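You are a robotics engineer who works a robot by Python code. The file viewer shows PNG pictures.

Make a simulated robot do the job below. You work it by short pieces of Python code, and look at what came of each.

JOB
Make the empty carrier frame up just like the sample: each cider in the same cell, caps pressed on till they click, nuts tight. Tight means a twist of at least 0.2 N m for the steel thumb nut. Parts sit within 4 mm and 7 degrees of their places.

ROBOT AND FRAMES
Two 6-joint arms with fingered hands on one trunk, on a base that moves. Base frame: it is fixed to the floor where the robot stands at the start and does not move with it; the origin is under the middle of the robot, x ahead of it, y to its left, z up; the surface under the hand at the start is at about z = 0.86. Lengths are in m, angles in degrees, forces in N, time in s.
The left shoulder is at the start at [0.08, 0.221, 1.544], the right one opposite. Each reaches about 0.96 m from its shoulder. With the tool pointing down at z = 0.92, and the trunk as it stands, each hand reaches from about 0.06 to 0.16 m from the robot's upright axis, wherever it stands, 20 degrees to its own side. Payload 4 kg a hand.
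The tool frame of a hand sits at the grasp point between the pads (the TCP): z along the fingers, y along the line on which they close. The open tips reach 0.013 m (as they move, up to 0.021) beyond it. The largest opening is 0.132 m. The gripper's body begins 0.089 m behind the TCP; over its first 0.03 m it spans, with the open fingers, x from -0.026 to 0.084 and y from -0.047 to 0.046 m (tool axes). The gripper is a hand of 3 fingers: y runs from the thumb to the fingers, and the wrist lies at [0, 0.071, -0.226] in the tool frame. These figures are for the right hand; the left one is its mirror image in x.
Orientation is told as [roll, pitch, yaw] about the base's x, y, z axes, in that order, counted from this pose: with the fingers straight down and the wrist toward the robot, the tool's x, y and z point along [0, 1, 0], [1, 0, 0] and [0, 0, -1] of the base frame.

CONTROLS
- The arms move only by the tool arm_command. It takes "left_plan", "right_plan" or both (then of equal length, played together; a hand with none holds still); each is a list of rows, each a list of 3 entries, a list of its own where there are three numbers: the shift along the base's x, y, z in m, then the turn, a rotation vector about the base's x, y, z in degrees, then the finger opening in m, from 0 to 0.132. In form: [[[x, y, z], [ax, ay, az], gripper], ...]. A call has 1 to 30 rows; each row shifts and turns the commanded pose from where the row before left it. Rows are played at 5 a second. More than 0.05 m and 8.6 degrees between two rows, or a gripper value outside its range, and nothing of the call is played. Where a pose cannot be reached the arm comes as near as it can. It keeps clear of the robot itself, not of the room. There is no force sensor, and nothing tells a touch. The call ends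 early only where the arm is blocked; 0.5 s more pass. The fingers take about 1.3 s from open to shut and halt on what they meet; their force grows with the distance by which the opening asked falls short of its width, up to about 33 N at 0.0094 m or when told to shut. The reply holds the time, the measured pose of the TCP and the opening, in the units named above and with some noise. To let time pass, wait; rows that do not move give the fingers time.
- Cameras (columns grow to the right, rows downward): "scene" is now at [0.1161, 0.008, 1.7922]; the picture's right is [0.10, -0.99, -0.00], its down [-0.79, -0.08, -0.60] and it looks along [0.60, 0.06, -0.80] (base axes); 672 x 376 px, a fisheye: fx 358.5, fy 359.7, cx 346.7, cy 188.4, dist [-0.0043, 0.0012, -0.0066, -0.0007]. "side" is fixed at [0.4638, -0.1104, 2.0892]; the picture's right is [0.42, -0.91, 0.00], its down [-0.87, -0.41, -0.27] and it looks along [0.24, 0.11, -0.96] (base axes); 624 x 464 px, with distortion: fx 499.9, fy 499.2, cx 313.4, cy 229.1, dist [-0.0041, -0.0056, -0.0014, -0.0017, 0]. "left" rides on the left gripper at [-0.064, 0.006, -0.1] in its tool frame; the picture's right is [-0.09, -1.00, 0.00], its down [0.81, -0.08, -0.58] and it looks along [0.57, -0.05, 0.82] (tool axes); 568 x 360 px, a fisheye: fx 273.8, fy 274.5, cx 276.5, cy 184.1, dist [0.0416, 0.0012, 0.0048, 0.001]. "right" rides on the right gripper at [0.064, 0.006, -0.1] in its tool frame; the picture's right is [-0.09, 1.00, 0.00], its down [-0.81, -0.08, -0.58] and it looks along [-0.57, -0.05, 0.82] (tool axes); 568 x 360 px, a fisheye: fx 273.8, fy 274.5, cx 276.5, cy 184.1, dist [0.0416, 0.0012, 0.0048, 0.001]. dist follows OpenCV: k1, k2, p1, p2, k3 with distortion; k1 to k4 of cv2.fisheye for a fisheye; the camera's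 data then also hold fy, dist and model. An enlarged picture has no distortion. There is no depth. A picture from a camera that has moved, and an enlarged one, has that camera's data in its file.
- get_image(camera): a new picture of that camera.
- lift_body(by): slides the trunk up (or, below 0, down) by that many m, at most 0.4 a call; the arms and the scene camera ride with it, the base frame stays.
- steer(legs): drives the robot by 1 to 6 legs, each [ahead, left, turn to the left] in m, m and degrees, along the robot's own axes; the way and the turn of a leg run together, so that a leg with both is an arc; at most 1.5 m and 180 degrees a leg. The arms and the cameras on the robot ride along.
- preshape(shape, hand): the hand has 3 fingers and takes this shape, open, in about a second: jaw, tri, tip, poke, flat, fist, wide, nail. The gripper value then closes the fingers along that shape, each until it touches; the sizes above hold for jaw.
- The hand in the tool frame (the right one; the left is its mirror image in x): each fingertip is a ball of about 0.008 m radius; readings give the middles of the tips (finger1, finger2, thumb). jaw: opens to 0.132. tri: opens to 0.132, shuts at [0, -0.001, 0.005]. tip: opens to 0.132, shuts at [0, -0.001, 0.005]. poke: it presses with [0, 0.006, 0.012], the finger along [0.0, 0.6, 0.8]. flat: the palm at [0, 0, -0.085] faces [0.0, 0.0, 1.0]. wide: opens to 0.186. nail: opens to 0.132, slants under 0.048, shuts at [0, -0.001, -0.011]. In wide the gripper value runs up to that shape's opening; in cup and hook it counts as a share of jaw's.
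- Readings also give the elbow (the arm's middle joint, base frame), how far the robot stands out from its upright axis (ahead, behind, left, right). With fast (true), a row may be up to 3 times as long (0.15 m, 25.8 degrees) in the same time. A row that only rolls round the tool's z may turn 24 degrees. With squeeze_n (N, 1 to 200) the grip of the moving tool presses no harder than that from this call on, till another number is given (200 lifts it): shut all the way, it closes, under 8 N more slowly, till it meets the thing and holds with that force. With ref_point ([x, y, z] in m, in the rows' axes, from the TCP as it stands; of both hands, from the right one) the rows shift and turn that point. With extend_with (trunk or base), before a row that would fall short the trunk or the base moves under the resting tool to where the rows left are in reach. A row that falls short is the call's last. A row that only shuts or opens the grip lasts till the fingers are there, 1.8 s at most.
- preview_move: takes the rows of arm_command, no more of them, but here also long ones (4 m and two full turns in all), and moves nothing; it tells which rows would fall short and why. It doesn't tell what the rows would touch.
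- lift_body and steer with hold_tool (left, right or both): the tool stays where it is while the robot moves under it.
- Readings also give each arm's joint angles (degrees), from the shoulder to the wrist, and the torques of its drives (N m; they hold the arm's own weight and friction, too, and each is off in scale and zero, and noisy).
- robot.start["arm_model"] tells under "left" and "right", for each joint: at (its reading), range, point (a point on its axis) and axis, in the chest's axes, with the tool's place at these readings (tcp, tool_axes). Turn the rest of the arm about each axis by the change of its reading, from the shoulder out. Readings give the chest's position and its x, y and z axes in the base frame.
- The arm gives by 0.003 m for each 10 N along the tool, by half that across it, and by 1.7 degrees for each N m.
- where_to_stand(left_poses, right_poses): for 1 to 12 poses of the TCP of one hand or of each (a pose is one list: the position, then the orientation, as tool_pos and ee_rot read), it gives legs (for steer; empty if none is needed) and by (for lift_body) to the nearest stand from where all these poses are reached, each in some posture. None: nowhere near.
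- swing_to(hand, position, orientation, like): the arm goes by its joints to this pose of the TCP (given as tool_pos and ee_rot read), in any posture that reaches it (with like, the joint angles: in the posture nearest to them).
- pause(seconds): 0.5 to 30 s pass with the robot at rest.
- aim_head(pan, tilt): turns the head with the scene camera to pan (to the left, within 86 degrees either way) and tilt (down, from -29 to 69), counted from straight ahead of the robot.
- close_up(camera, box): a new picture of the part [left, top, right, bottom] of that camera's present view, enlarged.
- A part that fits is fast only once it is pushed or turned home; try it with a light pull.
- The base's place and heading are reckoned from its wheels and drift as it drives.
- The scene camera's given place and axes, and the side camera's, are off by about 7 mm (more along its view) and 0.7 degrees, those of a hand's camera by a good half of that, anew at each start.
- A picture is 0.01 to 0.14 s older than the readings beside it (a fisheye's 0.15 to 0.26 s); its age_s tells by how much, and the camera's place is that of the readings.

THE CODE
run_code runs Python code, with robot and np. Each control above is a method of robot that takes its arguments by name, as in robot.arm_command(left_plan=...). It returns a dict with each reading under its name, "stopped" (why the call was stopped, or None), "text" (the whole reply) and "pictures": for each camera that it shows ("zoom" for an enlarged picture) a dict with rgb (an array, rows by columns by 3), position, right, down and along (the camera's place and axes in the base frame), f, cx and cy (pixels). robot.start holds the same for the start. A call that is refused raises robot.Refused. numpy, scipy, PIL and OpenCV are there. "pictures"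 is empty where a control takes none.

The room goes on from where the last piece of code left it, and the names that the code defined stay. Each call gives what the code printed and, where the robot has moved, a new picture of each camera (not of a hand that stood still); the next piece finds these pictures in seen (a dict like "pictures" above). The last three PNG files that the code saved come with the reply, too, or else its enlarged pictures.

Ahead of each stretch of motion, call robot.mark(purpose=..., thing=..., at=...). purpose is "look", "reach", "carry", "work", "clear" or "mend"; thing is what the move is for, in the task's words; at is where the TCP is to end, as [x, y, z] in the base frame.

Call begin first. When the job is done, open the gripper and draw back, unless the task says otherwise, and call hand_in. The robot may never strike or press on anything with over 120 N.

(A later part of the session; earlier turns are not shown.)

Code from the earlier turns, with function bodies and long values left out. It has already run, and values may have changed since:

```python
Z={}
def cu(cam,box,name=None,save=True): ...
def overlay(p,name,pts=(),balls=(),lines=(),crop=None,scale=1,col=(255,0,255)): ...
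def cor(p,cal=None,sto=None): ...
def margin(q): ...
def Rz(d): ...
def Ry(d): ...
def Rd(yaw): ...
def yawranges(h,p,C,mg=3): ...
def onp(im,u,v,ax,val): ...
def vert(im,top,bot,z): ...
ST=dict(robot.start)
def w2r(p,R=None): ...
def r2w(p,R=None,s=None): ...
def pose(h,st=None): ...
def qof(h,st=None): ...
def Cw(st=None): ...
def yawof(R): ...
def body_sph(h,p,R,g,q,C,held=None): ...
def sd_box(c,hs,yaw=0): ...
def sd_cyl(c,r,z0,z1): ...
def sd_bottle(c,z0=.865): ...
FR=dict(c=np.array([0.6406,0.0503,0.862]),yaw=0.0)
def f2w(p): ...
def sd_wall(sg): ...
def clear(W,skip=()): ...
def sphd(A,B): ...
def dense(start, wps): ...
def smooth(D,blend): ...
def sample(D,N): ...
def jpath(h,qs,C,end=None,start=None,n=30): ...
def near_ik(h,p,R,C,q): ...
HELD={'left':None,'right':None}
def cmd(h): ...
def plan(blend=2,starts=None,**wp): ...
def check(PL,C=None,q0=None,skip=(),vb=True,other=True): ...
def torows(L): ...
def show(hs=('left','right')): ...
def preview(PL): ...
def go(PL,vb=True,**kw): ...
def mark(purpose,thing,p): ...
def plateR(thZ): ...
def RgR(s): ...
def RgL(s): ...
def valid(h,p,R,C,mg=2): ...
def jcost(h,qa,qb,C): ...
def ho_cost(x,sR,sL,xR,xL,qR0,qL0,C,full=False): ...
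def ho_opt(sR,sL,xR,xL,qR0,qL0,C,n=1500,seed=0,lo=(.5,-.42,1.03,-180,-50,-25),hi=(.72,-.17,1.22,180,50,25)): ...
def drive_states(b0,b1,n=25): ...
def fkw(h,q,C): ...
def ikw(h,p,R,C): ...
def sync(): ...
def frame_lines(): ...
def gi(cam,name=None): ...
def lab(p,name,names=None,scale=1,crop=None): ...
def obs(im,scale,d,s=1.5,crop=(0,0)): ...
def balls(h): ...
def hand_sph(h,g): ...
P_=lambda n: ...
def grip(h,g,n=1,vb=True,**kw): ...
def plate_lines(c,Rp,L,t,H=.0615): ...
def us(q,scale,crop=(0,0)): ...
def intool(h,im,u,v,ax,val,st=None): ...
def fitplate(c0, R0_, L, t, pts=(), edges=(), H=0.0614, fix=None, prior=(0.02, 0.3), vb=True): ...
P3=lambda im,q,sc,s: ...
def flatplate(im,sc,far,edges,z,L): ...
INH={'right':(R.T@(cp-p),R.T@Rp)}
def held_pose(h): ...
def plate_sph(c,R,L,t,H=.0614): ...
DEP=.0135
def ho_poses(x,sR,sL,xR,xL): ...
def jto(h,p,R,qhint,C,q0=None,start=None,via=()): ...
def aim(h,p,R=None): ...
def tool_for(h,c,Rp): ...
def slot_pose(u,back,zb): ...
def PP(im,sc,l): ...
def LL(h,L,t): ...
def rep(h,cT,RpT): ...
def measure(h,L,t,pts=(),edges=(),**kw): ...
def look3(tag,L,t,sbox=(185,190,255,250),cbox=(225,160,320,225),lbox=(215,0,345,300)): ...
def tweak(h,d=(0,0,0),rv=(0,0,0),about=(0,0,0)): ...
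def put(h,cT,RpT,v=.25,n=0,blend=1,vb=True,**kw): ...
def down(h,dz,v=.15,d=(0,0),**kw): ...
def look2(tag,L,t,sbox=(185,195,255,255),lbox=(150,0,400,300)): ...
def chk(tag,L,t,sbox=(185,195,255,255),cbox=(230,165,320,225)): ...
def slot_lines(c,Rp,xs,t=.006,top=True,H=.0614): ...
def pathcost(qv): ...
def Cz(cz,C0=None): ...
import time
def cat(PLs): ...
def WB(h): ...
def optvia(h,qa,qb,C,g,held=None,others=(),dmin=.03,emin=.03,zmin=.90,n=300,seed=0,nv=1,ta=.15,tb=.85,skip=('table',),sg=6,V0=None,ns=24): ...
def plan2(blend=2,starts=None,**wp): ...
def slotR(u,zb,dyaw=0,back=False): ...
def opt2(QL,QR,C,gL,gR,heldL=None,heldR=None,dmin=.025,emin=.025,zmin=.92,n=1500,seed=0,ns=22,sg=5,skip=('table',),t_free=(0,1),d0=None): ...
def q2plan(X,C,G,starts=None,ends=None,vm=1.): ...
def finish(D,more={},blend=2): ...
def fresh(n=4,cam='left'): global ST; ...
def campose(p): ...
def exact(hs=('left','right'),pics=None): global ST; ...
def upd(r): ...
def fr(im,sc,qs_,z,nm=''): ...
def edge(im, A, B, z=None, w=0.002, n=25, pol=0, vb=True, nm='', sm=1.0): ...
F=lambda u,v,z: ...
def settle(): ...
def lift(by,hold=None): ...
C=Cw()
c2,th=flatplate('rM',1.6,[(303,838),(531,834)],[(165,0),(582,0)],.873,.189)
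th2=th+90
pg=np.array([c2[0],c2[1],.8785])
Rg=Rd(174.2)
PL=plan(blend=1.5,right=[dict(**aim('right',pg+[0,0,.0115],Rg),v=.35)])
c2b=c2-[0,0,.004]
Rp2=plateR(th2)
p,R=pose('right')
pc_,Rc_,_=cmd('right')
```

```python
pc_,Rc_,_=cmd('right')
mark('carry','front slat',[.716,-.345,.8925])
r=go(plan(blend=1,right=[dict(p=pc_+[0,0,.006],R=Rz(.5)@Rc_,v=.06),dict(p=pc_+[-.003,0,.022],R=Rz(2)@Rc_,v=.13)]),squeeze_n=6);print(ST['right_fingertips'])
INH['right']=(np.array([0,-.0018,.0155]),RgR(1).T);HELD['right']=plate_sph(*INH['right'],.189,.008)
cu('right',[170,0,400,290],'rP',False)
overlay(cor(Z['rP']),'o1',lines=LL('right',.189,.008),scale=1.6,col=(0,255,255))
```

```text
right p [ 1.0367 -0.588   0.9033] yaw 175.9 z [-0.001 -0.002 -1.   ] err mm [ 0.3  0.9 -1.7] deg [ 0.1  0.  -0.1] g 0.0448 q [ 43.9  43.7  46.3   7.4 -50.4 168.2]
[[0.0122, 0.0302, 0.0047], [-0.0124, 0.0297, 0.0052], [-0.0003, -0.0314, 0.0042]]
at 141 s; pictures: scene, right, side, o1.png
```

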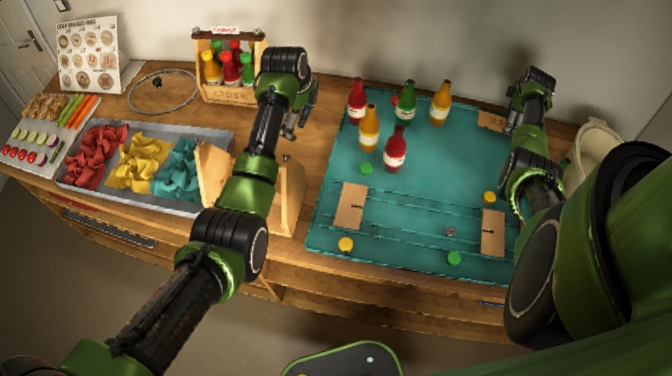

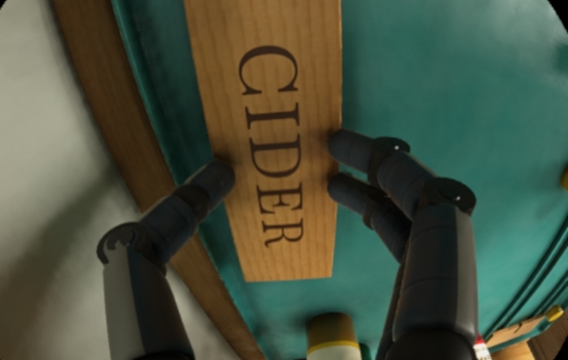

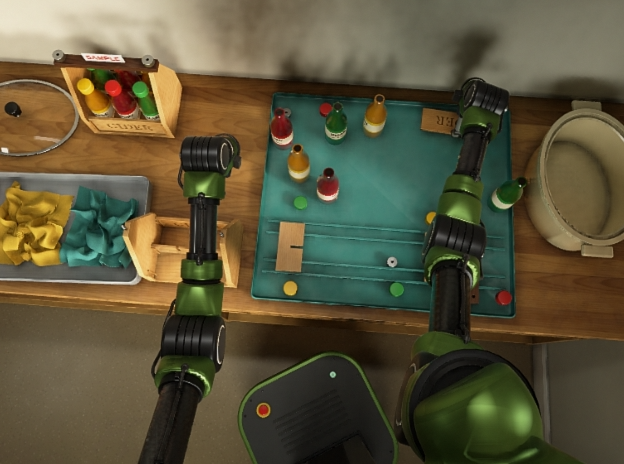

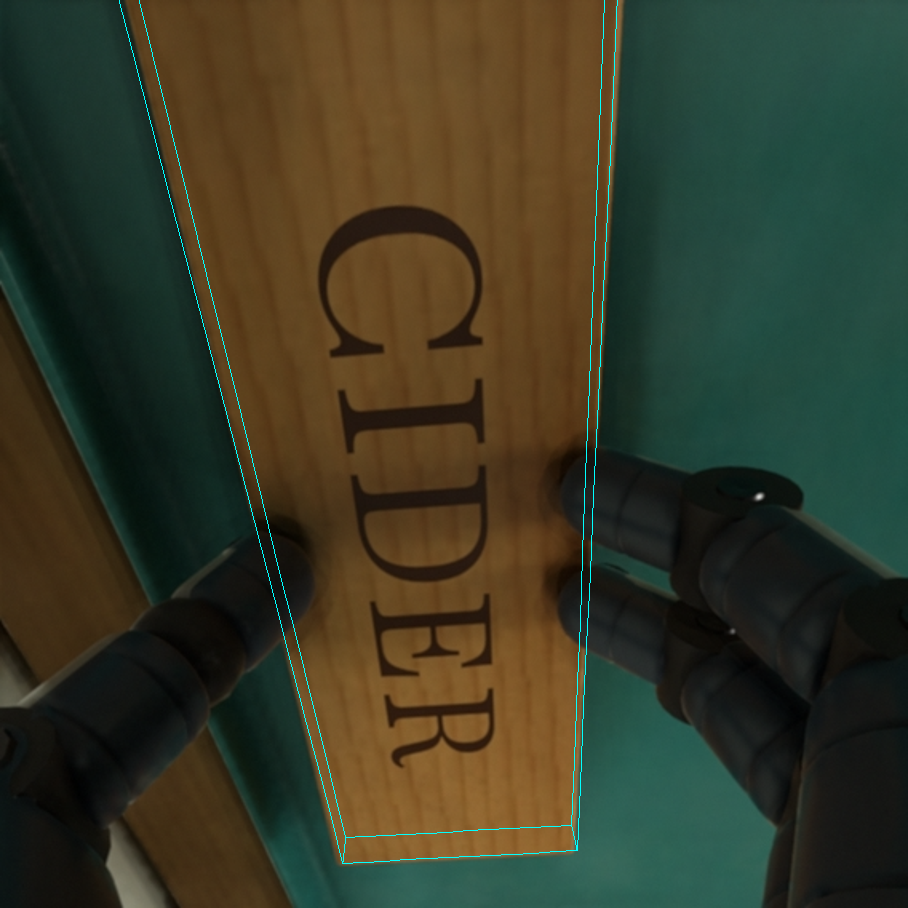

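```python
INH['right']=(np.array([-.0005,-.0012,.015]),RgR(1).T);HELD['right']=plate_sph(*INH['right'],.189,.008)
Rt=Rd(270); cT=np.array([.716,-.345,.8767])
tgt=cT-Rt@INH['right'][0]; print(tgt)
pc_,Rc_,g_=cmd('right')
PL=plan(blend=3,right=[dict(p=[1.0,-.575,.913],R=Rd(190),v=.4),dict(p=[.85,-.49,.917],R=Rd(235),v=.5),dict(p=[.74,-.375,.915],R=Rd(264),v=.5),dict(p=[tgt[0],tgt[1],.907],R=Rt,v=.4),dict(p=tgt+[0,0,-.0008],v=.15)])
o=check(PL,skip=('table',))
if o['right']['mg'][0]>2 and o['right']['cl'][0]>.015 and o['aa'][0]>.03:
    r=go(PL)
    print(ST['right_fingertips'])
    cu('right',[170,0,400,290],'rQ',False)
    c,Rp=held_pose('right');print(c)
    overlay(cor(Z['rQ']),'o1',lines=LL('right',.189,.008),scale=1.6,col=(0,255,255))
```

```text
[ 0.7165 -0.3462  0.8917]
right rows 31 margin (4.1, 0.5, 'j5') clear (0.028, 'bR1', 34, 29.0) maxstep 4 q [  27.   -2.  111.   41. -102.  105.]
arm-arm [ 0.2448 32.     33.     28.    ]
right p [ 0.7172 -0.3475  0.8918] yaw -90.2 z [ 0.001 -0.001 -1.   ] err mm [ 0.7 -1.3  0.9] deg [-0.  -0.  -0.2] g 0.0451 q [  27.4   -1.3  110.8   41.1 -102.6  105.2]
[[0.0122, 0.0302, 0.0047], [-0.0124, 0.0297, 0.0052], [-0.0003, -0.0314, 0.0042]]
[ 0.7167 -0.3463  0.8768]
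at 148 s; pictures: scene, right, side, o1.png
```

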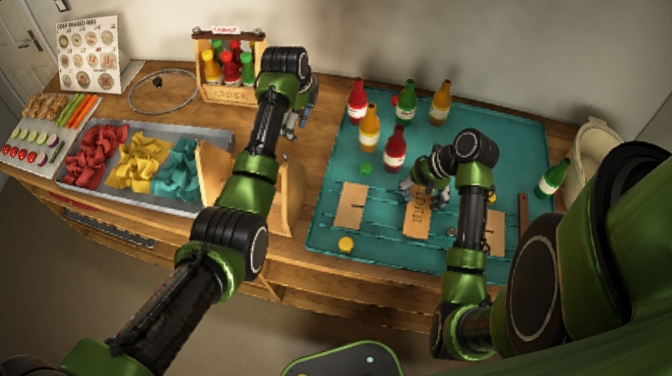

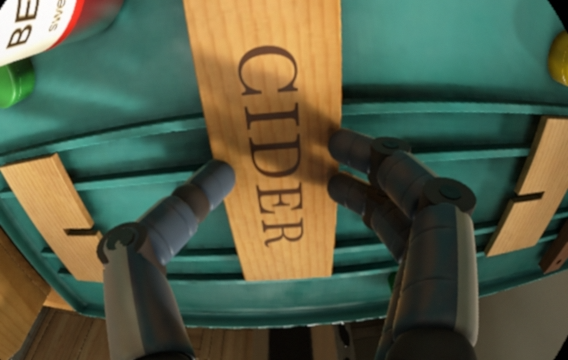

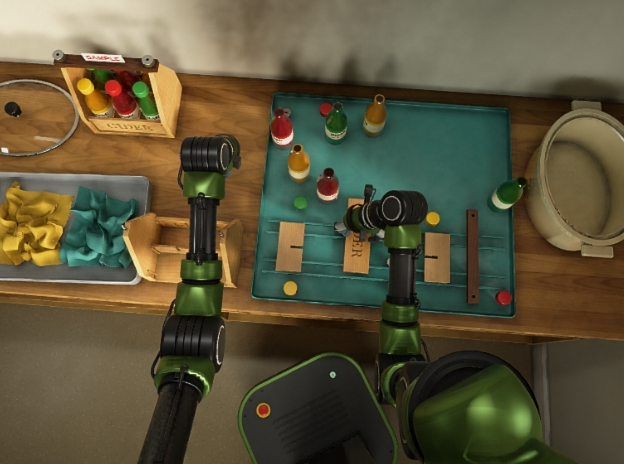

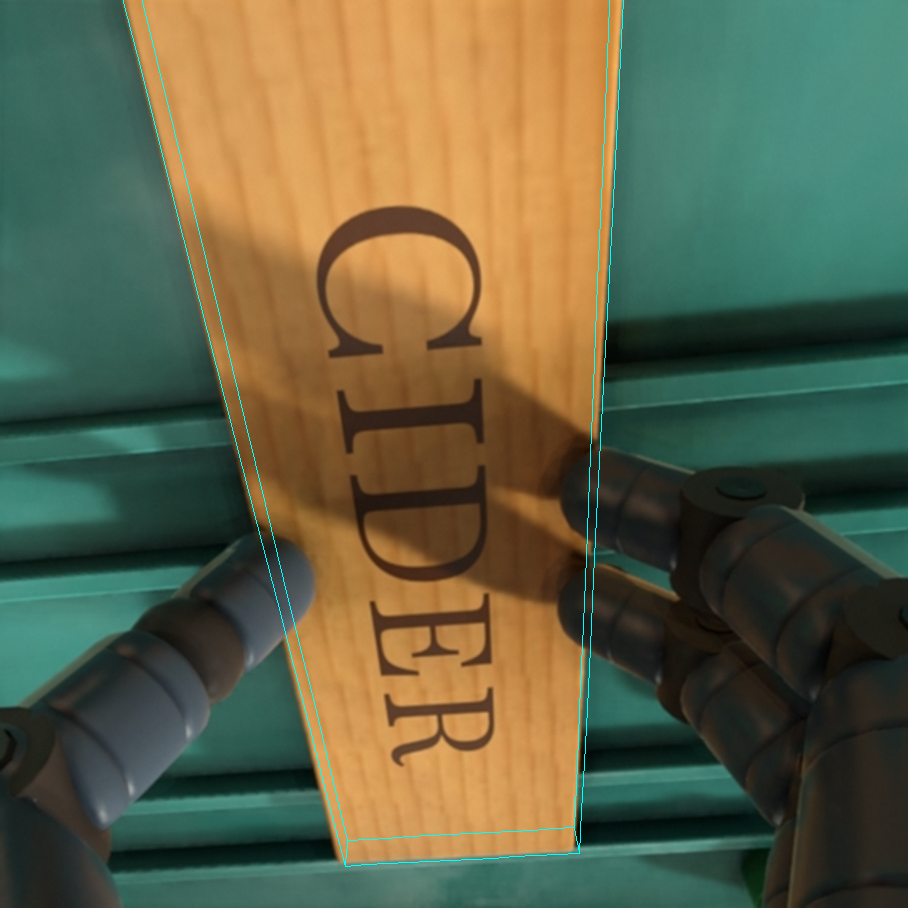

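```python
c0,Rp0=held_pose('right');c0[2]=.8767
Rp0=plateR(np.degrees(np.arctan2(Rp0[1,2],Rp0[0,2])))
mark('clear','front slat',pose('right')[0])
r=grip('right',.08,squeeze_n=200,vb=False);HELD['right']=None
cu('right',[170,0,400,290],'rR',False)
overlay(cor(Z['rR']),'o1',lines=plate_lines(c0,Rp0,.189,.008),scale=1.6,col=(0,255,255))
pg=c0+Rp0@[.046,0,0];pg[2]=.881;Rg=Rp0@RgR(1);print(pg,yawof(Rg))
```

```text
[ 0.6707 -0.3462  0.881 ] -90.16838113212079
at 149 s; pictures: scene, right, side, o1.png
```

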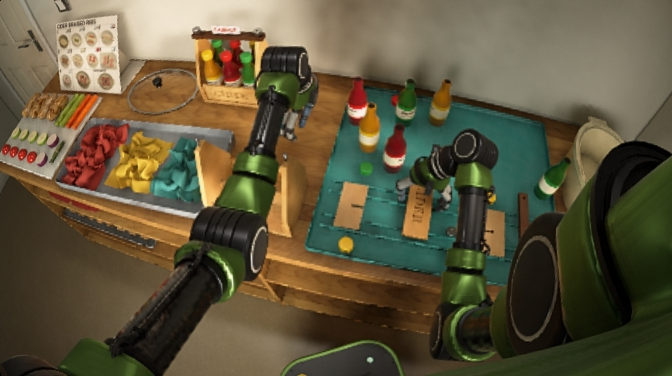

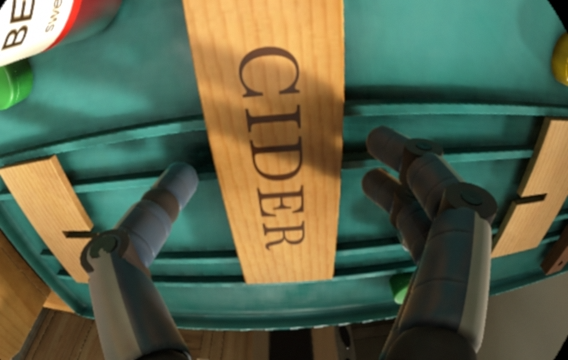

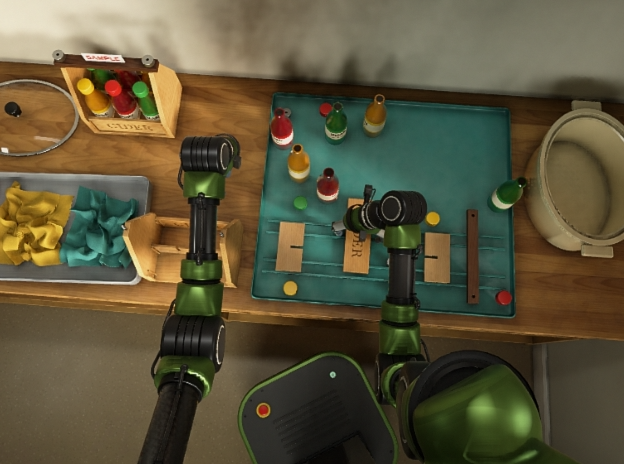

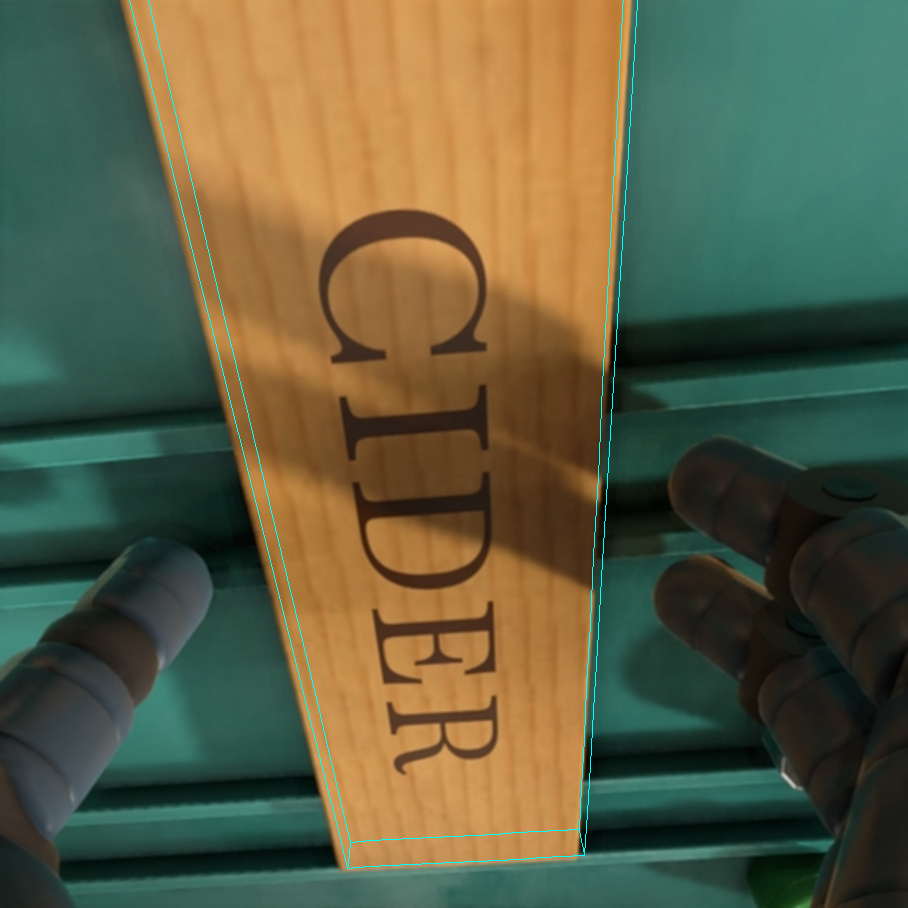

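```python
c0=c0+[-.0005,.001,0];pg=pg+[0,.0007,0]
PL=plan(blend=1.5,right=[dict(p=[pg[0],pg[1],.8905],R=Rg,v=.5),dict(p=pg,v=.2)])
o=check(PL,skip=('table',))
mark('reach','front slat',pg)
r=go(PL)
r=grip('right',0,squeeze_n=16)
cu('right',[200,0,400,300],'rS',False)
p,R=pose('right');INH['right']=(R.T@(c0-p),R.T@Rp0);print(INH['right'][0]);HELD['right']=plate_sph(*INH['right'],.189,.008)
overlay(cor(Z['rS']),'o1',lines=plate_lines(c0,Rp0,.189,.008),scale=1.6,col=(0,255,255))
```

```text
right rows 5 margin (12.4, 0.5, 'j4') clear (0.0583, 'bR1', 29, 0.0) maxstep 3 q [  26.   -9.  117.   41. -101.  105.]
arm-arm [ 0.2473 32.     33.      0.    ]
right p [ 0.6712 -0.3448  0.8805] yaw -90.1 z [-0.001 -0.    -1.   ] err mm [ 0.5  0.7 -0.5] deg [-0.   0.1  0. ] g 0.0813 q [  26.6   -8.6  116.4   40.7 -100.9  104.7]
right p [ 0.671  -0.3449  0.8803] yaw -90.1 z [-0.001 -0.    -1.   ] err mm [ 0.4  0.6 -0.7] deg [-0.   0.1  0. ] g 0.0565 q [  26.6   -8.6  116.4   40.7 -100.9  104.7]
  tips [[0.0119, 0.0362, 0.0045], [-0.0121, 0.0368, 0.0053], [-0.0004, -0.0367, 0.0039]]
[0.0452 0.0003 0.0035]
at 152 s; pictures: scene, right, side, o1.png
```

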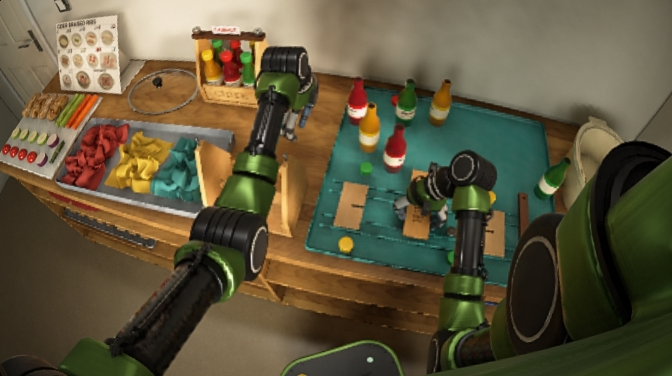

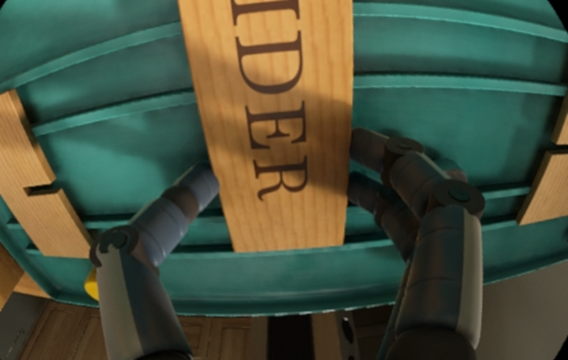

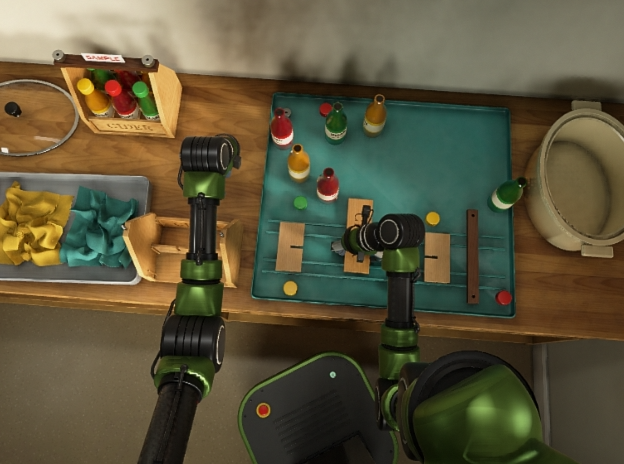

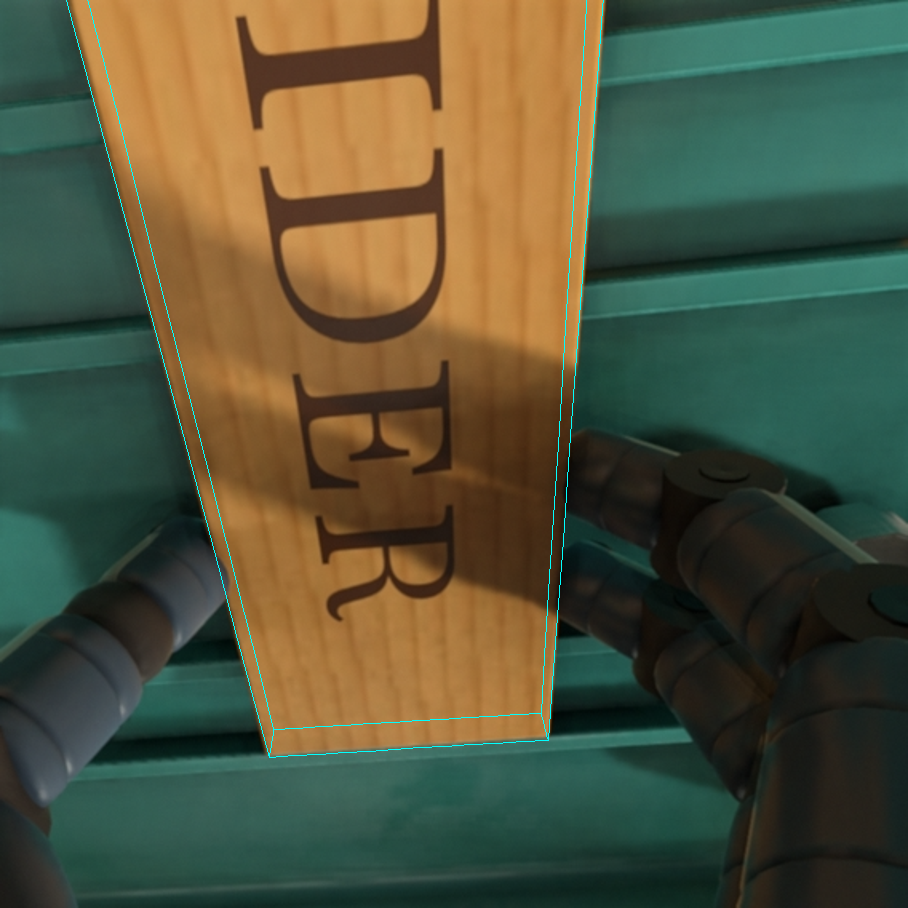

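```python
def shortpose(v,zb,yaw):
    # plate frame with Z up, Y such that the left hand (sL=-1) has this yaw
    Rp=Rz(FR['yaw'])@Rz(yaw+90);return f2w([0,v,0])*[1,1,0]+[0,0,zb+.0307],Rp
def toolL(c,Rp,xL,lean): return c+Rp@[xL,0,.0307-DEP],Rp@Ry(lean)@RgL(-1)
for cz in(1.543,1.583):
  CC=Cz(cz)
  for v,yw in((.033,90),(-.033,90),(-.033,-90),(.033,-90)):
    for du in(0,-.03):
      for ln in(0,15,30):
        res=[]
        for zb in(.874,.95):
            c,Rp=shortpose(v,zb,yw);s=np.sign(Rp[0,0]);p,R=toolL(c,Rp,du*s,-ln*s)
            qs_=[q for q in ikw('left',p,R,CC) if q[4]<0]
            if not qs_: res.append('none');continue
            q=qs_[0];cl=clear(body_sph('left',p,R,.016,q,CC),('divL','slatB','table'))
            res.append('mg %.0f cl %.0f %s%d'%(margin(q),cl[0]*1000,cl[1],cl[2]))
        print(cz,v,yw,du,ln,'yaw %.0f'%yawof(R),R[:,2].round(2),res,q.round(0))
```

```text
1.543 0.033 90 0 0 yaw 90 [ 0.  0. -1.] ['mg 18 cl -7 wallL27', 'mg 6 cl 11 wallL3'] [  -8.   28.   67.   39. -109.   76.]
1.543 0.033 90 0 15 yaw 90 [ 0.26 -0.   -0.97] ['mg 23 cl 11 wallL3', 'mg 13 cl 11 wallL3'] [  -5.   19.   80.   43. -102.   68.]
1.543 0.033 90 0 30 yaw 90 [ 0.5  -0.   -0.87] ['mg 30 cl 11 wallL3', 'mg 21 cl 11 wallL3'] [ -3.  11.  87.  49. -94.  56.]
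1.543 0.033 90 -0.03 0 yaw 90 [ 0.  0. -1.] ['mg 14 cl 5 wallL27', 'mg 3 cl 11 wallL11'] [  -7.   24.   75.   39. -112.   77.]
1.543 0.033 90 -0.03 15 yaw 90 [ 0.26 -0.   -0.97] ['mg 20 cl 11 wallL3', 'mg 10 cl 11 wallL11'] [  -4.   15.   86.   43. -105.   68.]
1.543 0.033 90 -0.03 30 yaw 90 [ 0.5  -0.   -0.87] ['mg 28 cl 11 wallL3', 'mg 19 cl 12 wallL11'] [ -1.   7.  92.  49. -96.  56.]
1.543 -0.033 90 0 0 yaw 90 [ 0.  0. -1.] ['mg 19 cl 0 wallR19', 'mg 9 cl 0 wallR19'] [ -15.   24.   73.   40. -106.   83.]
1.543 -0.033 90 0 15 yaw 90 [ 0.26 -0.   -0.97] ['mg 26 cl 0 wallR19', 'mg 16 cl 0 wallR19'] [-13.  15.  86.  43. -99.  74.]
1.543 -0.033 90 0 30 yaw 90 [ 0.5  -0.   -0.87] ['mg 35 cl 0 wallR19', 'mg 26 cl 0 wallR19'] [-10.   7.  93.  47. -89.  62.]
1.543 -0.033 90 -0.03 0 yaw 90 [ 0.  0. -1.] ['mg 16 cl 0 wallR19', 'mg 6 cl 0 wallR19'] [ -14.   20.   80.   41. -109.   83.]
1.543 -0.033 90 -0.03 15 yaw 90 [ 0.26 -0.   -0.97] ['mg 24 cl 0 wallR19', 'mg 14 cl 1 wallR19'] [ -11.   11.   92.   43. -101.   74.]
1.543 -0.033 90 -0.03 30 yaw 90 [ 0.5  -0.   -0.87] ['mg 33 cl 0 wallR19', 'mg 25 cl 4 wallR19'] [ -9.   3.  98.  48. -90.  62.]
1.543 -0.033 -90 0 0 yaw -90 [ 0.  0. -1.] ['mg 28 cl -7 wallR27', 'mg 18 cl 11 wallR3'] [-30.  21.  79. -40. -97. -97.]
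1.543 -0.033 -90 0 15 yaw -90 [ 0.26 -0.   -0.97] ['mg 38 cl 11 wallR11', 'mg 28 cl 11 wallR11'] [-30.  12.  91. -40. -87. -89.]
1.543 -0.033 -90 0 30 yaw -90 [ 0.5  -0.   -0.87] ['mg 50 cl 11 wallR11', 'mg 41 cl 11 wallR11'] [-30.   3.  98. -41. -74. -78.]
1.543 -0.033 -90 -0.03 0 yaw -90 [ 0.  0. -1.] ['mg 26 cl 5 wallR27', 'mg 17 cl 11 wallR3'] [-30.  16.  86. -40. -98. -98.]
1.543 -0.033 -90 -0.03 15 yaw -90 [ 0.26 -0.   -0.97] ['mg 36 cl 11 wallR3', 'mg 27 cl 11 wallR3'] [-30.   7.  96. -40. -88. -90.]
1.543 -0.033 -90 -0.03 30 yaw -90 [ 0.5  -0.   -0.87] ['mg 50 cl 11 wallR3', 'mg 40 cl 12 wallR3'] [-30.  -2. 103. -41. -75. -78.]
1.543 0.033 -90 0 0 yaw -90 [ 0.  0. -1.] ['mg 33 cl 0 wallL19', 'mg 23 cl 0 wallL19'] [ -23.   22.   77.  -39.  -92. -102.]
1.543 0.033 -90 0 15 yaw -90 [ 0.26 -0.   -0.97] ['mg 43 cl 0 wallL19', 'mg 33 cl 0 wallL19'] [-22.  12.  89. -37. -82. -95.]
1.543 0.033 -90 0 30 yaw -90 [ 0.5  -0.   -0.87] ['mg 56 cl 0 wallL19', 'mg 46 cl 0 wallL19'] [-20.   4.  96. -37. -69. -85.]
1.543 0.033 -90 -0.03 0 yaw -90 [ 0.  0. -1.] ['mg 32 cl 0 wallL19', 'mg 22 cl 0 wallL19'] [ -22.   17.   84.  -39.  -93. -104.]
1.543 0.033 -90 -0.03 15 yaw -90 [ 0.26 -0.   -0.97] ['mg 42 cl 0 wallL19', 'mg 32 cl 1 wallL19'] [-21.   8.  95. -37. -83. -96.]
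1.543 0.033 -90 -0.03 30 yaw -90 [ 0.5  -0.   -0.87] ['mg 56 cl 0 wallL19', 'mg 45 cl 4 wallL19'] [-20.  -1. 102. -37. -69. -86.]
1.583 0.033 90 0 0 yaw 90 [ 0.  0. -1.] ['mg 26 cl -7 wallL27', 'mg 12 cl 11 wallL3'] [  -8.   29.   59.   38. -103.   71.]
1.583 0.033 90 0 15 yaw 90 [ 0.26 -0.   -0.97] ['mg 28 cl 11 wallL3', 'mg 18 cl 11 wallL3'] [ -5.  19.  73.  42. -97.  63.]
1.583 0.033 90 0 30 yaw 90 [ 0.5  -0.   -0.87] ['mg 35 cl 11 wallL3', 'mg 26 cl 11 wallL3'] [ -3.  11.  80.  48. -89.  51.]
1.583 0.033 90 -0.03 0 yaw 90 [ 0.  0. -1.] ['mg 21 cl 5 wallL27', 'mg 9 cl 11 wallL11'] [  -7.   24.   68.   38. -106.   72.]
1.583 0.033 90 -0.03 15 yaw 90 [ 0.26 -0.   -0.97] ['mg 25 cl 11 wallL3', 'mg 15 cl 11 wallL11'] [  -4.   15.   80.   42. -100.   63.]
1.583 0.033 90 -0.03 30 yaw 90 [ 0.5  -0.   -0.87] ['mg 32 cl 11 wallL3', 'mg 24 cl 12 wallL11'] [ -1.   7.  86.  49. -91.  51.]
1.583 -0.033 90 0 0 yaw 90 [ 0.  0. -1.] ['mg 26 cl 0 wallR19', 'mg 14 cl 0 wallR19'] [ -15.   25.   66.   39. -101.   78.]
1.583 -0.033 90 0 15 yaw 90 [ 0.26 -0.   -0.97] ['mg 31 cl 0 wallR19', 'mg 21 cl 0 wallR19'] [-13.  15.  79.  42. -94.  70.]
1.583 -0.033 90 0 30 yaw 90 [ 0.5  -0.   -0.87] ['mg 40 cl 0 wallR19', 'mg 31 cl 0 wallR19'] [-10.   7.  86.  48. -84.  57.]
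1.583 -0.033 90 -0.03 0 yaw 90 [ 0.  0. -1.] ['mg 22 cl 0 wallR19', 'mg 11 cl 0 wallR19'] [ -14.   20.   74.   39. -104.   79.]
1.583 -0.033 90 -0.03 15 yaw 90 [ 0.26 -0.   -0.97] ['mg 29 cl 0 wallR19', 'mg 19 cl 1 wallR19'] [-11.  10.  85.  43. -96.  70.]
1.583 -0.033 90 -0.03 30 yaw 90 [ 0.5  -0.   -0.87] ['mg 38 cl 0 wallR19', 'mg 29 cl 4 wallR19'] [ -9.   3.  91.  48. -86.  57.]
1.583 -0.033 -90 0 0 yaw -90 [ 0.  0. -1.] ['mg 34 cl -7 wallR27', 'mg 23 cl 11 wallR3'] [-30.  21.  72. -40. -92. -92.]
1.583 -0.033 -90 0 15 yaw -90 [ 0.26 -0.   -0.97] ['mg 43 cl 11 wallR11', 'mg 33 cl 11 wallR11'] [-30.  11.  84. -40. -82. -85.]
1.583 -0.033 -90 0 30 yaw -90 [ 0.5  -0.   -0.87] ['mg 55 cl 11 wallR11', 'mg 45 cl 11 wallR11'] [-30.   3.  91. -43. -70. -73.]
1.583 -0.033 -90 -0.03 0 yaw -90 [ 0.  0. -1.] ['mg 32 cl 5 wallR27', 'mg 22 cl 11 wallR3'] [-30.  16.  79. -40. -93. -94.]
1.583 -0.033 -90 -0.03 15 yaw -90 [ 0.26 -0.   -0.97] ['mg 42 cl 11 wallR3', 'mg 32 cl 11 wallR3'] [-30.   7.  90. -40. -83. -86.]
1.583 -0.033 -90 -0.03 30 yaw -90 [ 0.5  -0.   -0.87] ['mg 54 cl 11 wallR3', 'mg 45 cl 12 wallR3'] [-30.  -2.  96. -42. -70. -74.]
1.583 0.033 -90 0 0 yaw -90 [ 0.  0. -1.] ['mg 39 cl 0 wallL19', 'mg 28 cl 0 wallL19'] [-23.  22.  71. -40. -87. -98.]
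1.583 0.033 -90 0 15 yaw -90 [ 0.26 -0.   -0.97] ['mg 49 cl 0 wallL19', 'mg 38 cl 0 wallL19'] [-22.  12.  83. -38. -77. -91.]
1.583 0.033 -90 0 30 yaw -90 [ 0.5  -0.   -0.87] ['mg 62 cl 0 wallL19', 'mg 52 cl 0 wallL19'] [-20.   4.  90. -39. -63. -81.]
1.583 0.033 -90 -0.03 0 yaw -90 [ 0.  0. -1.] ['mg 37 cl 0 wallL19', 'mg 27 cl 0 wallL19'] [ -22.   17.   78.  -39.  -88. -100.]
1.583 0.033 -90 -0.03 15 yaw -90 [ 0.26 -0.   -0.97] ['mg 48 cl 0 wallL19', 'mg 38 cl 1 wallL19'] [-21.   7.  89. -38. -77. -92.]
1.583 0.033 -90 -0.03 30 yaw -90 [ 0.5  -0.   -0.87] ['mg 62 cl 0 wallL19', 'mg 52 cl 4 wallL19'] [-20.  -1.  95. -38. -63. -82.]
at 152 s; pictures: none, as the robot has not moved
```

```python
CH=Cz(1.543)
qLf=near_ik('left',*tool_for('left',*slotR(-.0668,.97)),CH,qof('left'))
qR0=qof('right');t0=time.time()
for seed in(0,1):
    x,I=ho_opt(1,-1,.0455,-.006,qR0,(qLf+qof('left'))/2,CH,n=300,seed=seed,lo=(.6,-.42,1.08,-90,-50,-25),hi=(.76,-.15,1.22,-20,10,25))
    print(x.round(3),I,time.time()-t0);globals()['HO3_%d'%seed]=(x,I)
```

```text
[  0.746  -0.263   1.08  -57.218 -33.228  13.384] {'c': np.float64(19.8), 'cR': np.float64(7.6), 'cL': np.float64(7.3), 'd': 0.028, 'e': 0.061, 'qR': array([ -16.6953,    1.1704,  109.8681,  -19.8555, -106.0101,  107.2468]), 'qL': array([-55.8917,  59.8209,  25.043 ,  -4.7923, -73.1164, 140.8808])} 13.228471755981445
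[  0.739  -0.281   1.08  -55.77  -32.505  13.959] {'c': np.float64(19.9), 'cR': np.float64(7.7), 'cL': np.float64(7.3), 'd': 0.027, 'e': 0.07, 'qR': array([ -15.859 ,   -2.2563,  113.2195,  -20.4265, -104.9225,  105.3023]), 'qL': array([-57.4844,  59.6248,  25.5084,  -5.4516, -72.7652, 143.7743])} 28.416723489761353
at 152 s; pictures: none, as the robot has not moved
```

```python
mark('carry','front slat',pose('right')[0]+[0,0,.127])
r=lift(.127);sync();C=Cw();print(ST['right_fingertips'])
HO3,HI3=HO3_1
(pR,RR),(pL,RL),RpH=ho_poses(HO3,1,-1,.0455,-.006)
pT,RTl=tool_for('right',HO3[:3],RpH)
pre=pL-RL[:,2]*.042
qRh=near_ik('right',pT,RTl,C,HI3['qR']);qLh=near_ik('left',pre,RL,C,HI3['qL']);print(qRh,qLh)
X={'left':np.array([qof('left'),(qof('left')+qLh)/2,qLh]),'right':np.array([qof('right'),(qof('right')+qRh)/2,qRh])}
D=q2plan(X,C,{'left':(.034,.036),'right':(0,0)},ends={'left':(pre,RL),'right':(pT,RTl)},vm=.85)
PL=finish(D);o=check(PL)
def trace(PL,o,step=1,C=None):
    C=C or Cw()
    for i in range(0,len(next(iter(PL.values()))),step):
        W={h:(body_sph(h,*PL[h][i],o[h]['qs'][2*i],C,HELD[h]) if h in PL else WB(h)) for h in('left','right')}
        print(i,*[(h[0],PL[h][i][0].round(3).tolist(),'%.0f %s'%(clear(W[h],('table',))[0]*1000,clear(W[h],('table',))[1]),round(float((W[h][:,2]-W[h][:,3]).min()),3)) for h in PL],np.round(sphd(W['left'],W['right']),3))
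trace(PL,o)
cu('right',[200,0,400,300],'rT',False)
overlay(cor(Z['rT']),'o1',lines=LL('right',.189,.008),scale=1.6,col=(0,255,255))
```

```text
chest moved [-0.0002  0.0005  0.1264] [-0.795, 0.045]
left p [ 0.79   -0.0138  1.1167] yaw 163.6 z [-0.137  0.153 -0.979] err mm [-0.5  0.4  0.7] deg [-0.2  0.1  0.2] g 0.0335 q [-28.   43.9  61.4   4.9 -75.2 158.2]
right p [ 0.6703 -0.3448  1.0069] yaw -90.1 z [-0.002 -0.002 -1.   ] err mm [-0.3  0.7 -1.1] deg [-0.1  0.1  0. ] g 0.0565 q [  26.6   -8.5  116.3   40.7 -100.9  104.7]
[[0.0119, 0.0362, 0.0045], [-0.0121, 0.0368, 0.0053], [-0.0004, -0.0367, 0.0039]]
[ -15.4866   -2.1527  113.1062  -20.3826 -104.8893  104.98  ] [-59.1268  65.7104  19.1045  -5.8173 -72.6104 145.5116]
left rows 12 margin (7.1, 11.0, 'j2') clear (0.0665, 'bR1', 23, 7.5) maxstep 5 q [-59.  66.  19.  -6. -73. 146.]
right rows 12 margin (10.1, 11.0, 'j4') clear (-0.0081, 'bR1', 34, 7.0) maxstep 7 q [ -15.   -2.  113.  -20. -105.  105.]
arm-arm [-0.0005  6.     29.      8.    ]
0 ('l', [0.79, -0.014, 1.116], '108 wallR', 1.099) ('r', [0.671, -0.345, 1.008], '37 bR1', 0.995) [ 0.266 32.    33.   ]
1 ('l', [0.792, -0.022, 1.116], '108 wallR', 1.099) ('r', [0.671, -0.345, 1.007], '35 bR1', 0.994) [ 0.256 32.    33.   ]
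2 ('l', [0.796, -0.046, 1.115], '110 wallR', 1.097) ('r', [0.672, -0.345, 1.004], '29 bR1', 0.991) [ 0.229 32.    25.   ]
3 ('l', [0.799, -0.078, 1.114], '107 bY1', 1.095) ('r', [0.674, -0.344, 1.002], '22 bR1', 0.988) [ 0.184 32.    31.   ]
4 ('l', [0.8, -0.111, 1.114], '88 bY1', 1.094) ('r', [0.677, -0.342, 1.003], '16 bR1', 0.986) [ 0.141 32.    31.   ]
5 ('l', [0.799, -0.145, 1.115], '76 bY1', 1.094) ('r', [0.681, -0.34, 1.007], '9 bR1', 0.986) [ 0.093 37.    28.   ]
6 ('l', [0.794, -0.178, 1.116], '76 bY1', 1.094) ('r', [0.686, -0.335, 1.014], '3 bR1', 0.99) [ 0.047 37.    28.   ]
7 ('l', [0.788, -0.211, 1.118], '68 bR1', 1.096) ('r', [0.69, -0.33, 1.024], '-8 bR1', 0.997) [ 0.018 37.    28.   ]
8 ('l', [0.778, -0.244, 1.121], '67 bR1', 1.097) ('r', [0.694, -0.322, 1.037], '-2 bR1', 1.006) [-0.  6. 29.]
9 ('l', [0.766, -0.277, 1.125], '77 bR1', 1.1) ('r', [0.697, -0.312, 1.052], '16 bR1', 1.019) [ 0.012 23.    41.   ]
10 ('l', [0.755, -0.302, 1.128], '92 bR1', 1.103) ('r', [0.698, -0.302, 1.066], '33 bR1', 1.03) [ 0.017 23.    47.   ]
11 ('l', [0.75, -0.312, 1.13], '100 bR1', 1.104) ('r', [0.698, -0.298, 1.072], '40 bR1', 1.036) [0.018 7.    3.   ]
12 ('l', [0.75, -0.312, 1.13], '101 bR1', 1.104) ('r', [0.698, -0.298, 1.073], '41 bR1', 1.036) [0.018 7.    3.   ]
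at 155 s; pictures: scene, right, left, side, o1.png
```

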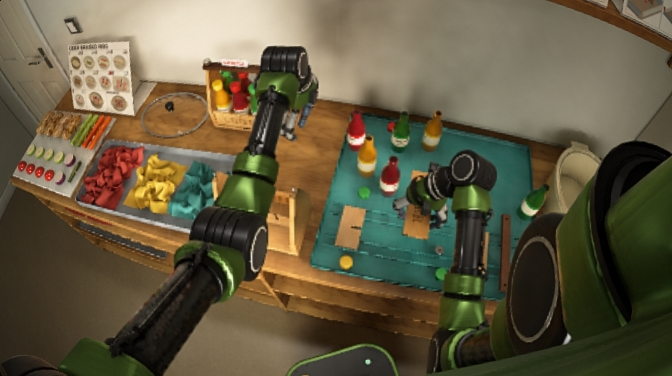

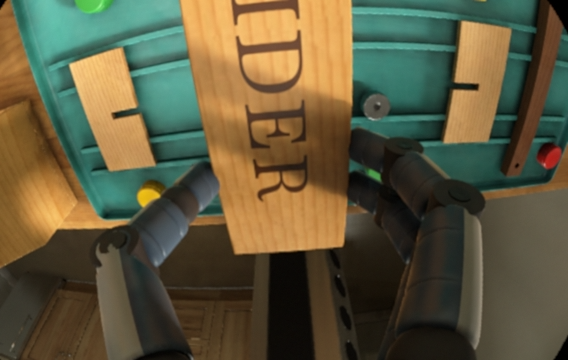

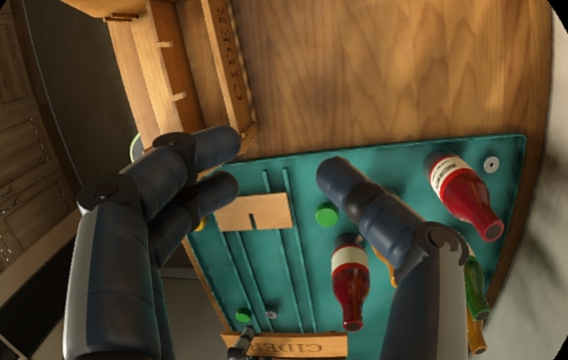

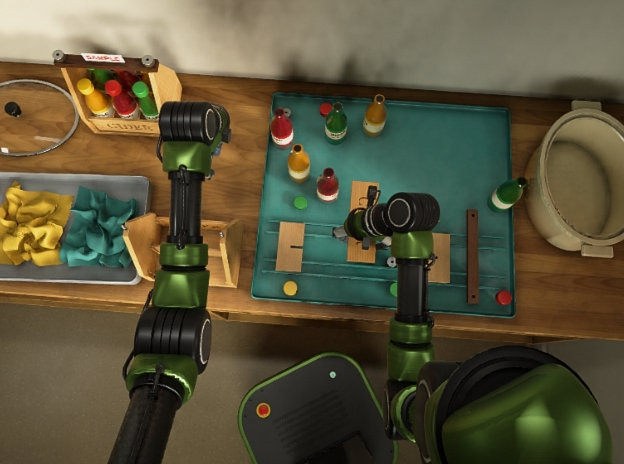

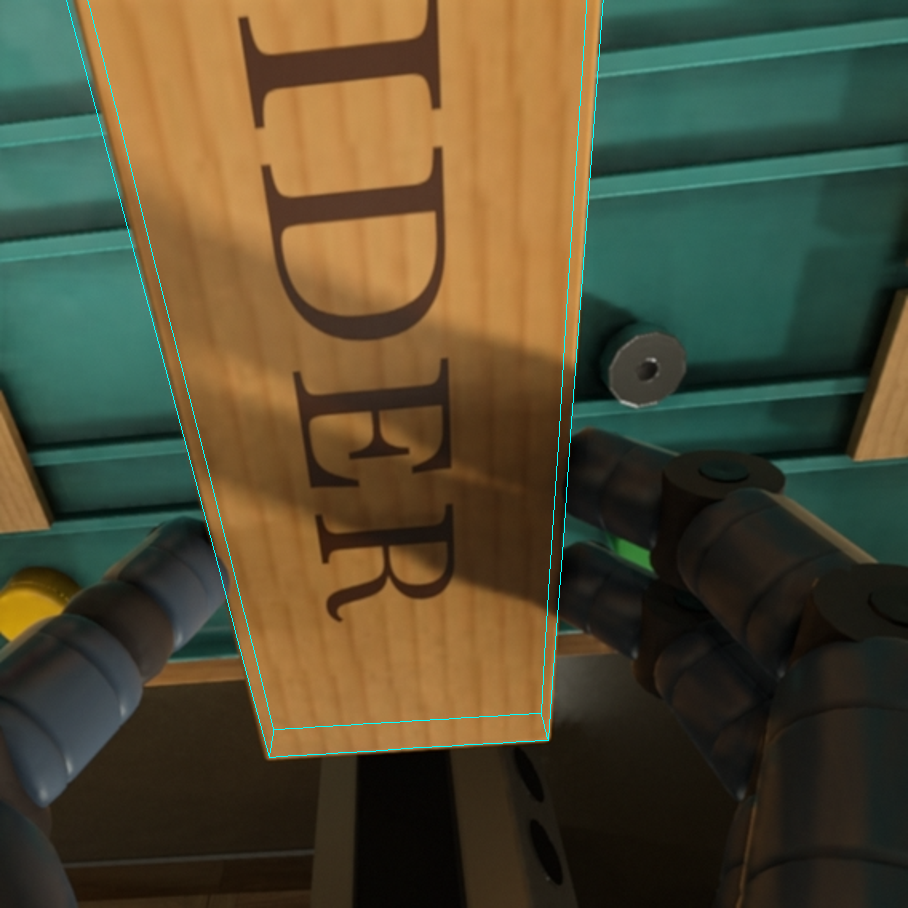

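```python
a,b=qof('left'),qLh;QL=[a+(b-a)*t for t in(0,.15,.35,.65,1)]
a,b=qof('right'),qRh;QR=[a+(b-a)*t+np.array([0,-3,8,0,-3,0])*w for t,w in((0,0),(.3,1),(.65,1),(.92,.4),(1,0))]
t0=time.time();X=opt2(QL,QR,C,.035,.057,heldR=HELD['right'],n=600,ns=18,emin=.03,dmin=.03,sg=4);print(time.time()-t0)
D=q2plan(X,C,{'left':(.034,.036),'right':(0,0)},ends={'left':(pre,RL),'right':(pT,RTl)},vm=.85)
PL=finish(D);o=check(PL);trace(PL,o)
```

```text
cost 34.4 (0.091, np.float64(1.106), np.float64(10.2)) (0.03, np.float64(1.005), np.float64(10.3)) d [266. 250. 226. 205. 185. 163. 136. 109.  84.  64.  46.  37.  39.  41.  42.  21.  16.   9.]
34.796202659606934
left rows 15 margin (7.1, 15.0, 'j2') clear (0.0963, 'bY1', 23, 7.5) maxstep 6 q [-59.  66.  19.  -6. -73. 146.]
right rows 15 margin (10.1, 14.0, 'j4') clear (0.0299, 'bR1', 34, 12.0) maxstep 7 q [ -15.   -2.  113.  -20. -105.  105.]
arm-arm [ 0.0127 23.     45.     13.    ]
0 ('l', [0.79, -0.014, 1.116], '108 wallR', 1.099) ('r', [0.671, -0.345, 1.008], '37 bR1', 0.995) [ 0.266 32.    33.   ]
1 ('l', [0.79, -0.019, 1.119], '109 wallR', 1.102) ('r', [0.666, -0.343, 1.012], '36 bR1', 1.0) [ 0.261 32.    33.   ]
2 ('l', [0.79, -0.032, 1.125], '109 wallR', 1.107) ('r', [0.656, -0.337, 1.025], '32 bR1', 1.012) [ 0.242 35.    25.   ]
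3 ('l', [0.79, -0.052, 1.131], '112 wallR', 1.114) ('r', [0.646, -0.334, 1.04], '37 bR1', 1.022) [ 0.211 35.    26.   ]
4 ('l', [0.791, -0.071, 1.136], '116 wallR', 1.118) ('r', [0.642, -0.334, 1.048], '44 bR1', 1.026) [ 0.183 35.    26.   ]
5 ('l', [0.794, -0.089, 1.136], '121 bY1', 1.118) ('r', [0.645, -0.337, 1.052], '46 bR1', 1.027) [ 0.15 35.   28.  ]
6 ('l', [0.797, -0.105, 1.134], '109 bY1', 1.116) ('r', [0.651, -0.342, 1.058], '47 bR1', 1.029) [ 0.12 35.   28.  ]
7 ('l', [0.798, -0.126, 1.132], '98 bY1', 1.113) ('r', [0.66, -0.349, 1.066], '52 bR1', 1.035) [ 0.088 35.    28.   ]
8 ('l', [0.801, -0.152, 1.14], '97 bY1', 1.12) ('r', [0.67, -0.361, 1.071], '55 bR1', 1.037) [ 0.056 35.    28.   ]
9 ('l', [0.805, -0.18, 1.159], '112 bY1', 1.138) ('r', [0.677, -0.375, 1.066], '56 bR1', 1.031) [ 0.036 35.    28.   ]
10 ('l', [0.803, -0.211, 1.174], '122 bR1', 1.151) ('r', [0.682, -0.382, 1.06], '55 bR1', 1.024) [ 0.035 35.    28.   ]
11 ('l', [0.791, -0.245, 1.171], '117 bR1', 1.148) ('r', [0.688, -0.373, 1.058], '44 bR1', 1.023) [ 0.038 35.    28.   ]
12 ('l', [0.775, -0.277, 1.157], '105 bR1', 1.133) ('r', [0.694, -0.348, 1.062], '30 bR1', 1.026) [ 0.022  7.    29.   ]
13 ('l', [0.759, -0.301, 1.141], '101 bR1', 1.115) ('r', [0.697, -0.317, 1.069], '33 bR1', 1.032) [ 0.013 23.    45.   ]
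14 ('l', [0.751, -0.311, 1.131], '101 bR1', 1.105) ('r', [0.698, -0.3, 1.072], '40 bR1', 1.035) [0.019 7.    3.   ]
15 ('l', [0.75, -0.312, 1.13], '101 bR1', 1.104) ('r', [0.698, -0.298, 1.073], '41 bR1', 1.036) [0.018 7.    3.   ]
at 155 s; pictures: none, as the robot has not moved
```

```python
mark('carry','front slat',pT)
r=go(PL);settle()
print(ST['right_fingertips'])
cu('left',[130,0,430,300],'lU',False)
overlay(cor(Z['lU']),'o1',lines=LL('right',.189,.008),scale=1.7,col=(0,255,255))
cu('right',[130,0,430,300],'rU',False)
overlay(cor(Z['rU']),'o2',lines=LL('right',.189,.008),scale=1.6,col=(0,255,255))
```

```text
left p [ 0.7503 -0.3132  1.1292] yaw 124.3 z [-0.097  0.571 -0.815] err mm [ 0.  -1.1 -0.5] deg [0.3 0.2 0. ] g 0.0352 q [-59.3  68.3  13.8  -6.3 -70.  146.1]
right p [ 0.697  -0.2989  1.0724] yaw -80.6 z [ 0.47  -0.699 -0.54 ] err mm [-1.2 -0.6 -0.1] deg [ 0.1  0.1 -0.2] g 0.0566 q [ -15.8   -2.2  113.1  -20.4 -104.9  105.6]
[[0.0119, 0.0362, 0.0045], [-0.0121, 0.0368, 0.0053], [-0.0004, -0.0367, 0.0039]]
at 159 s; pictures: scene, right, left, side, o1.png, o2.png
```

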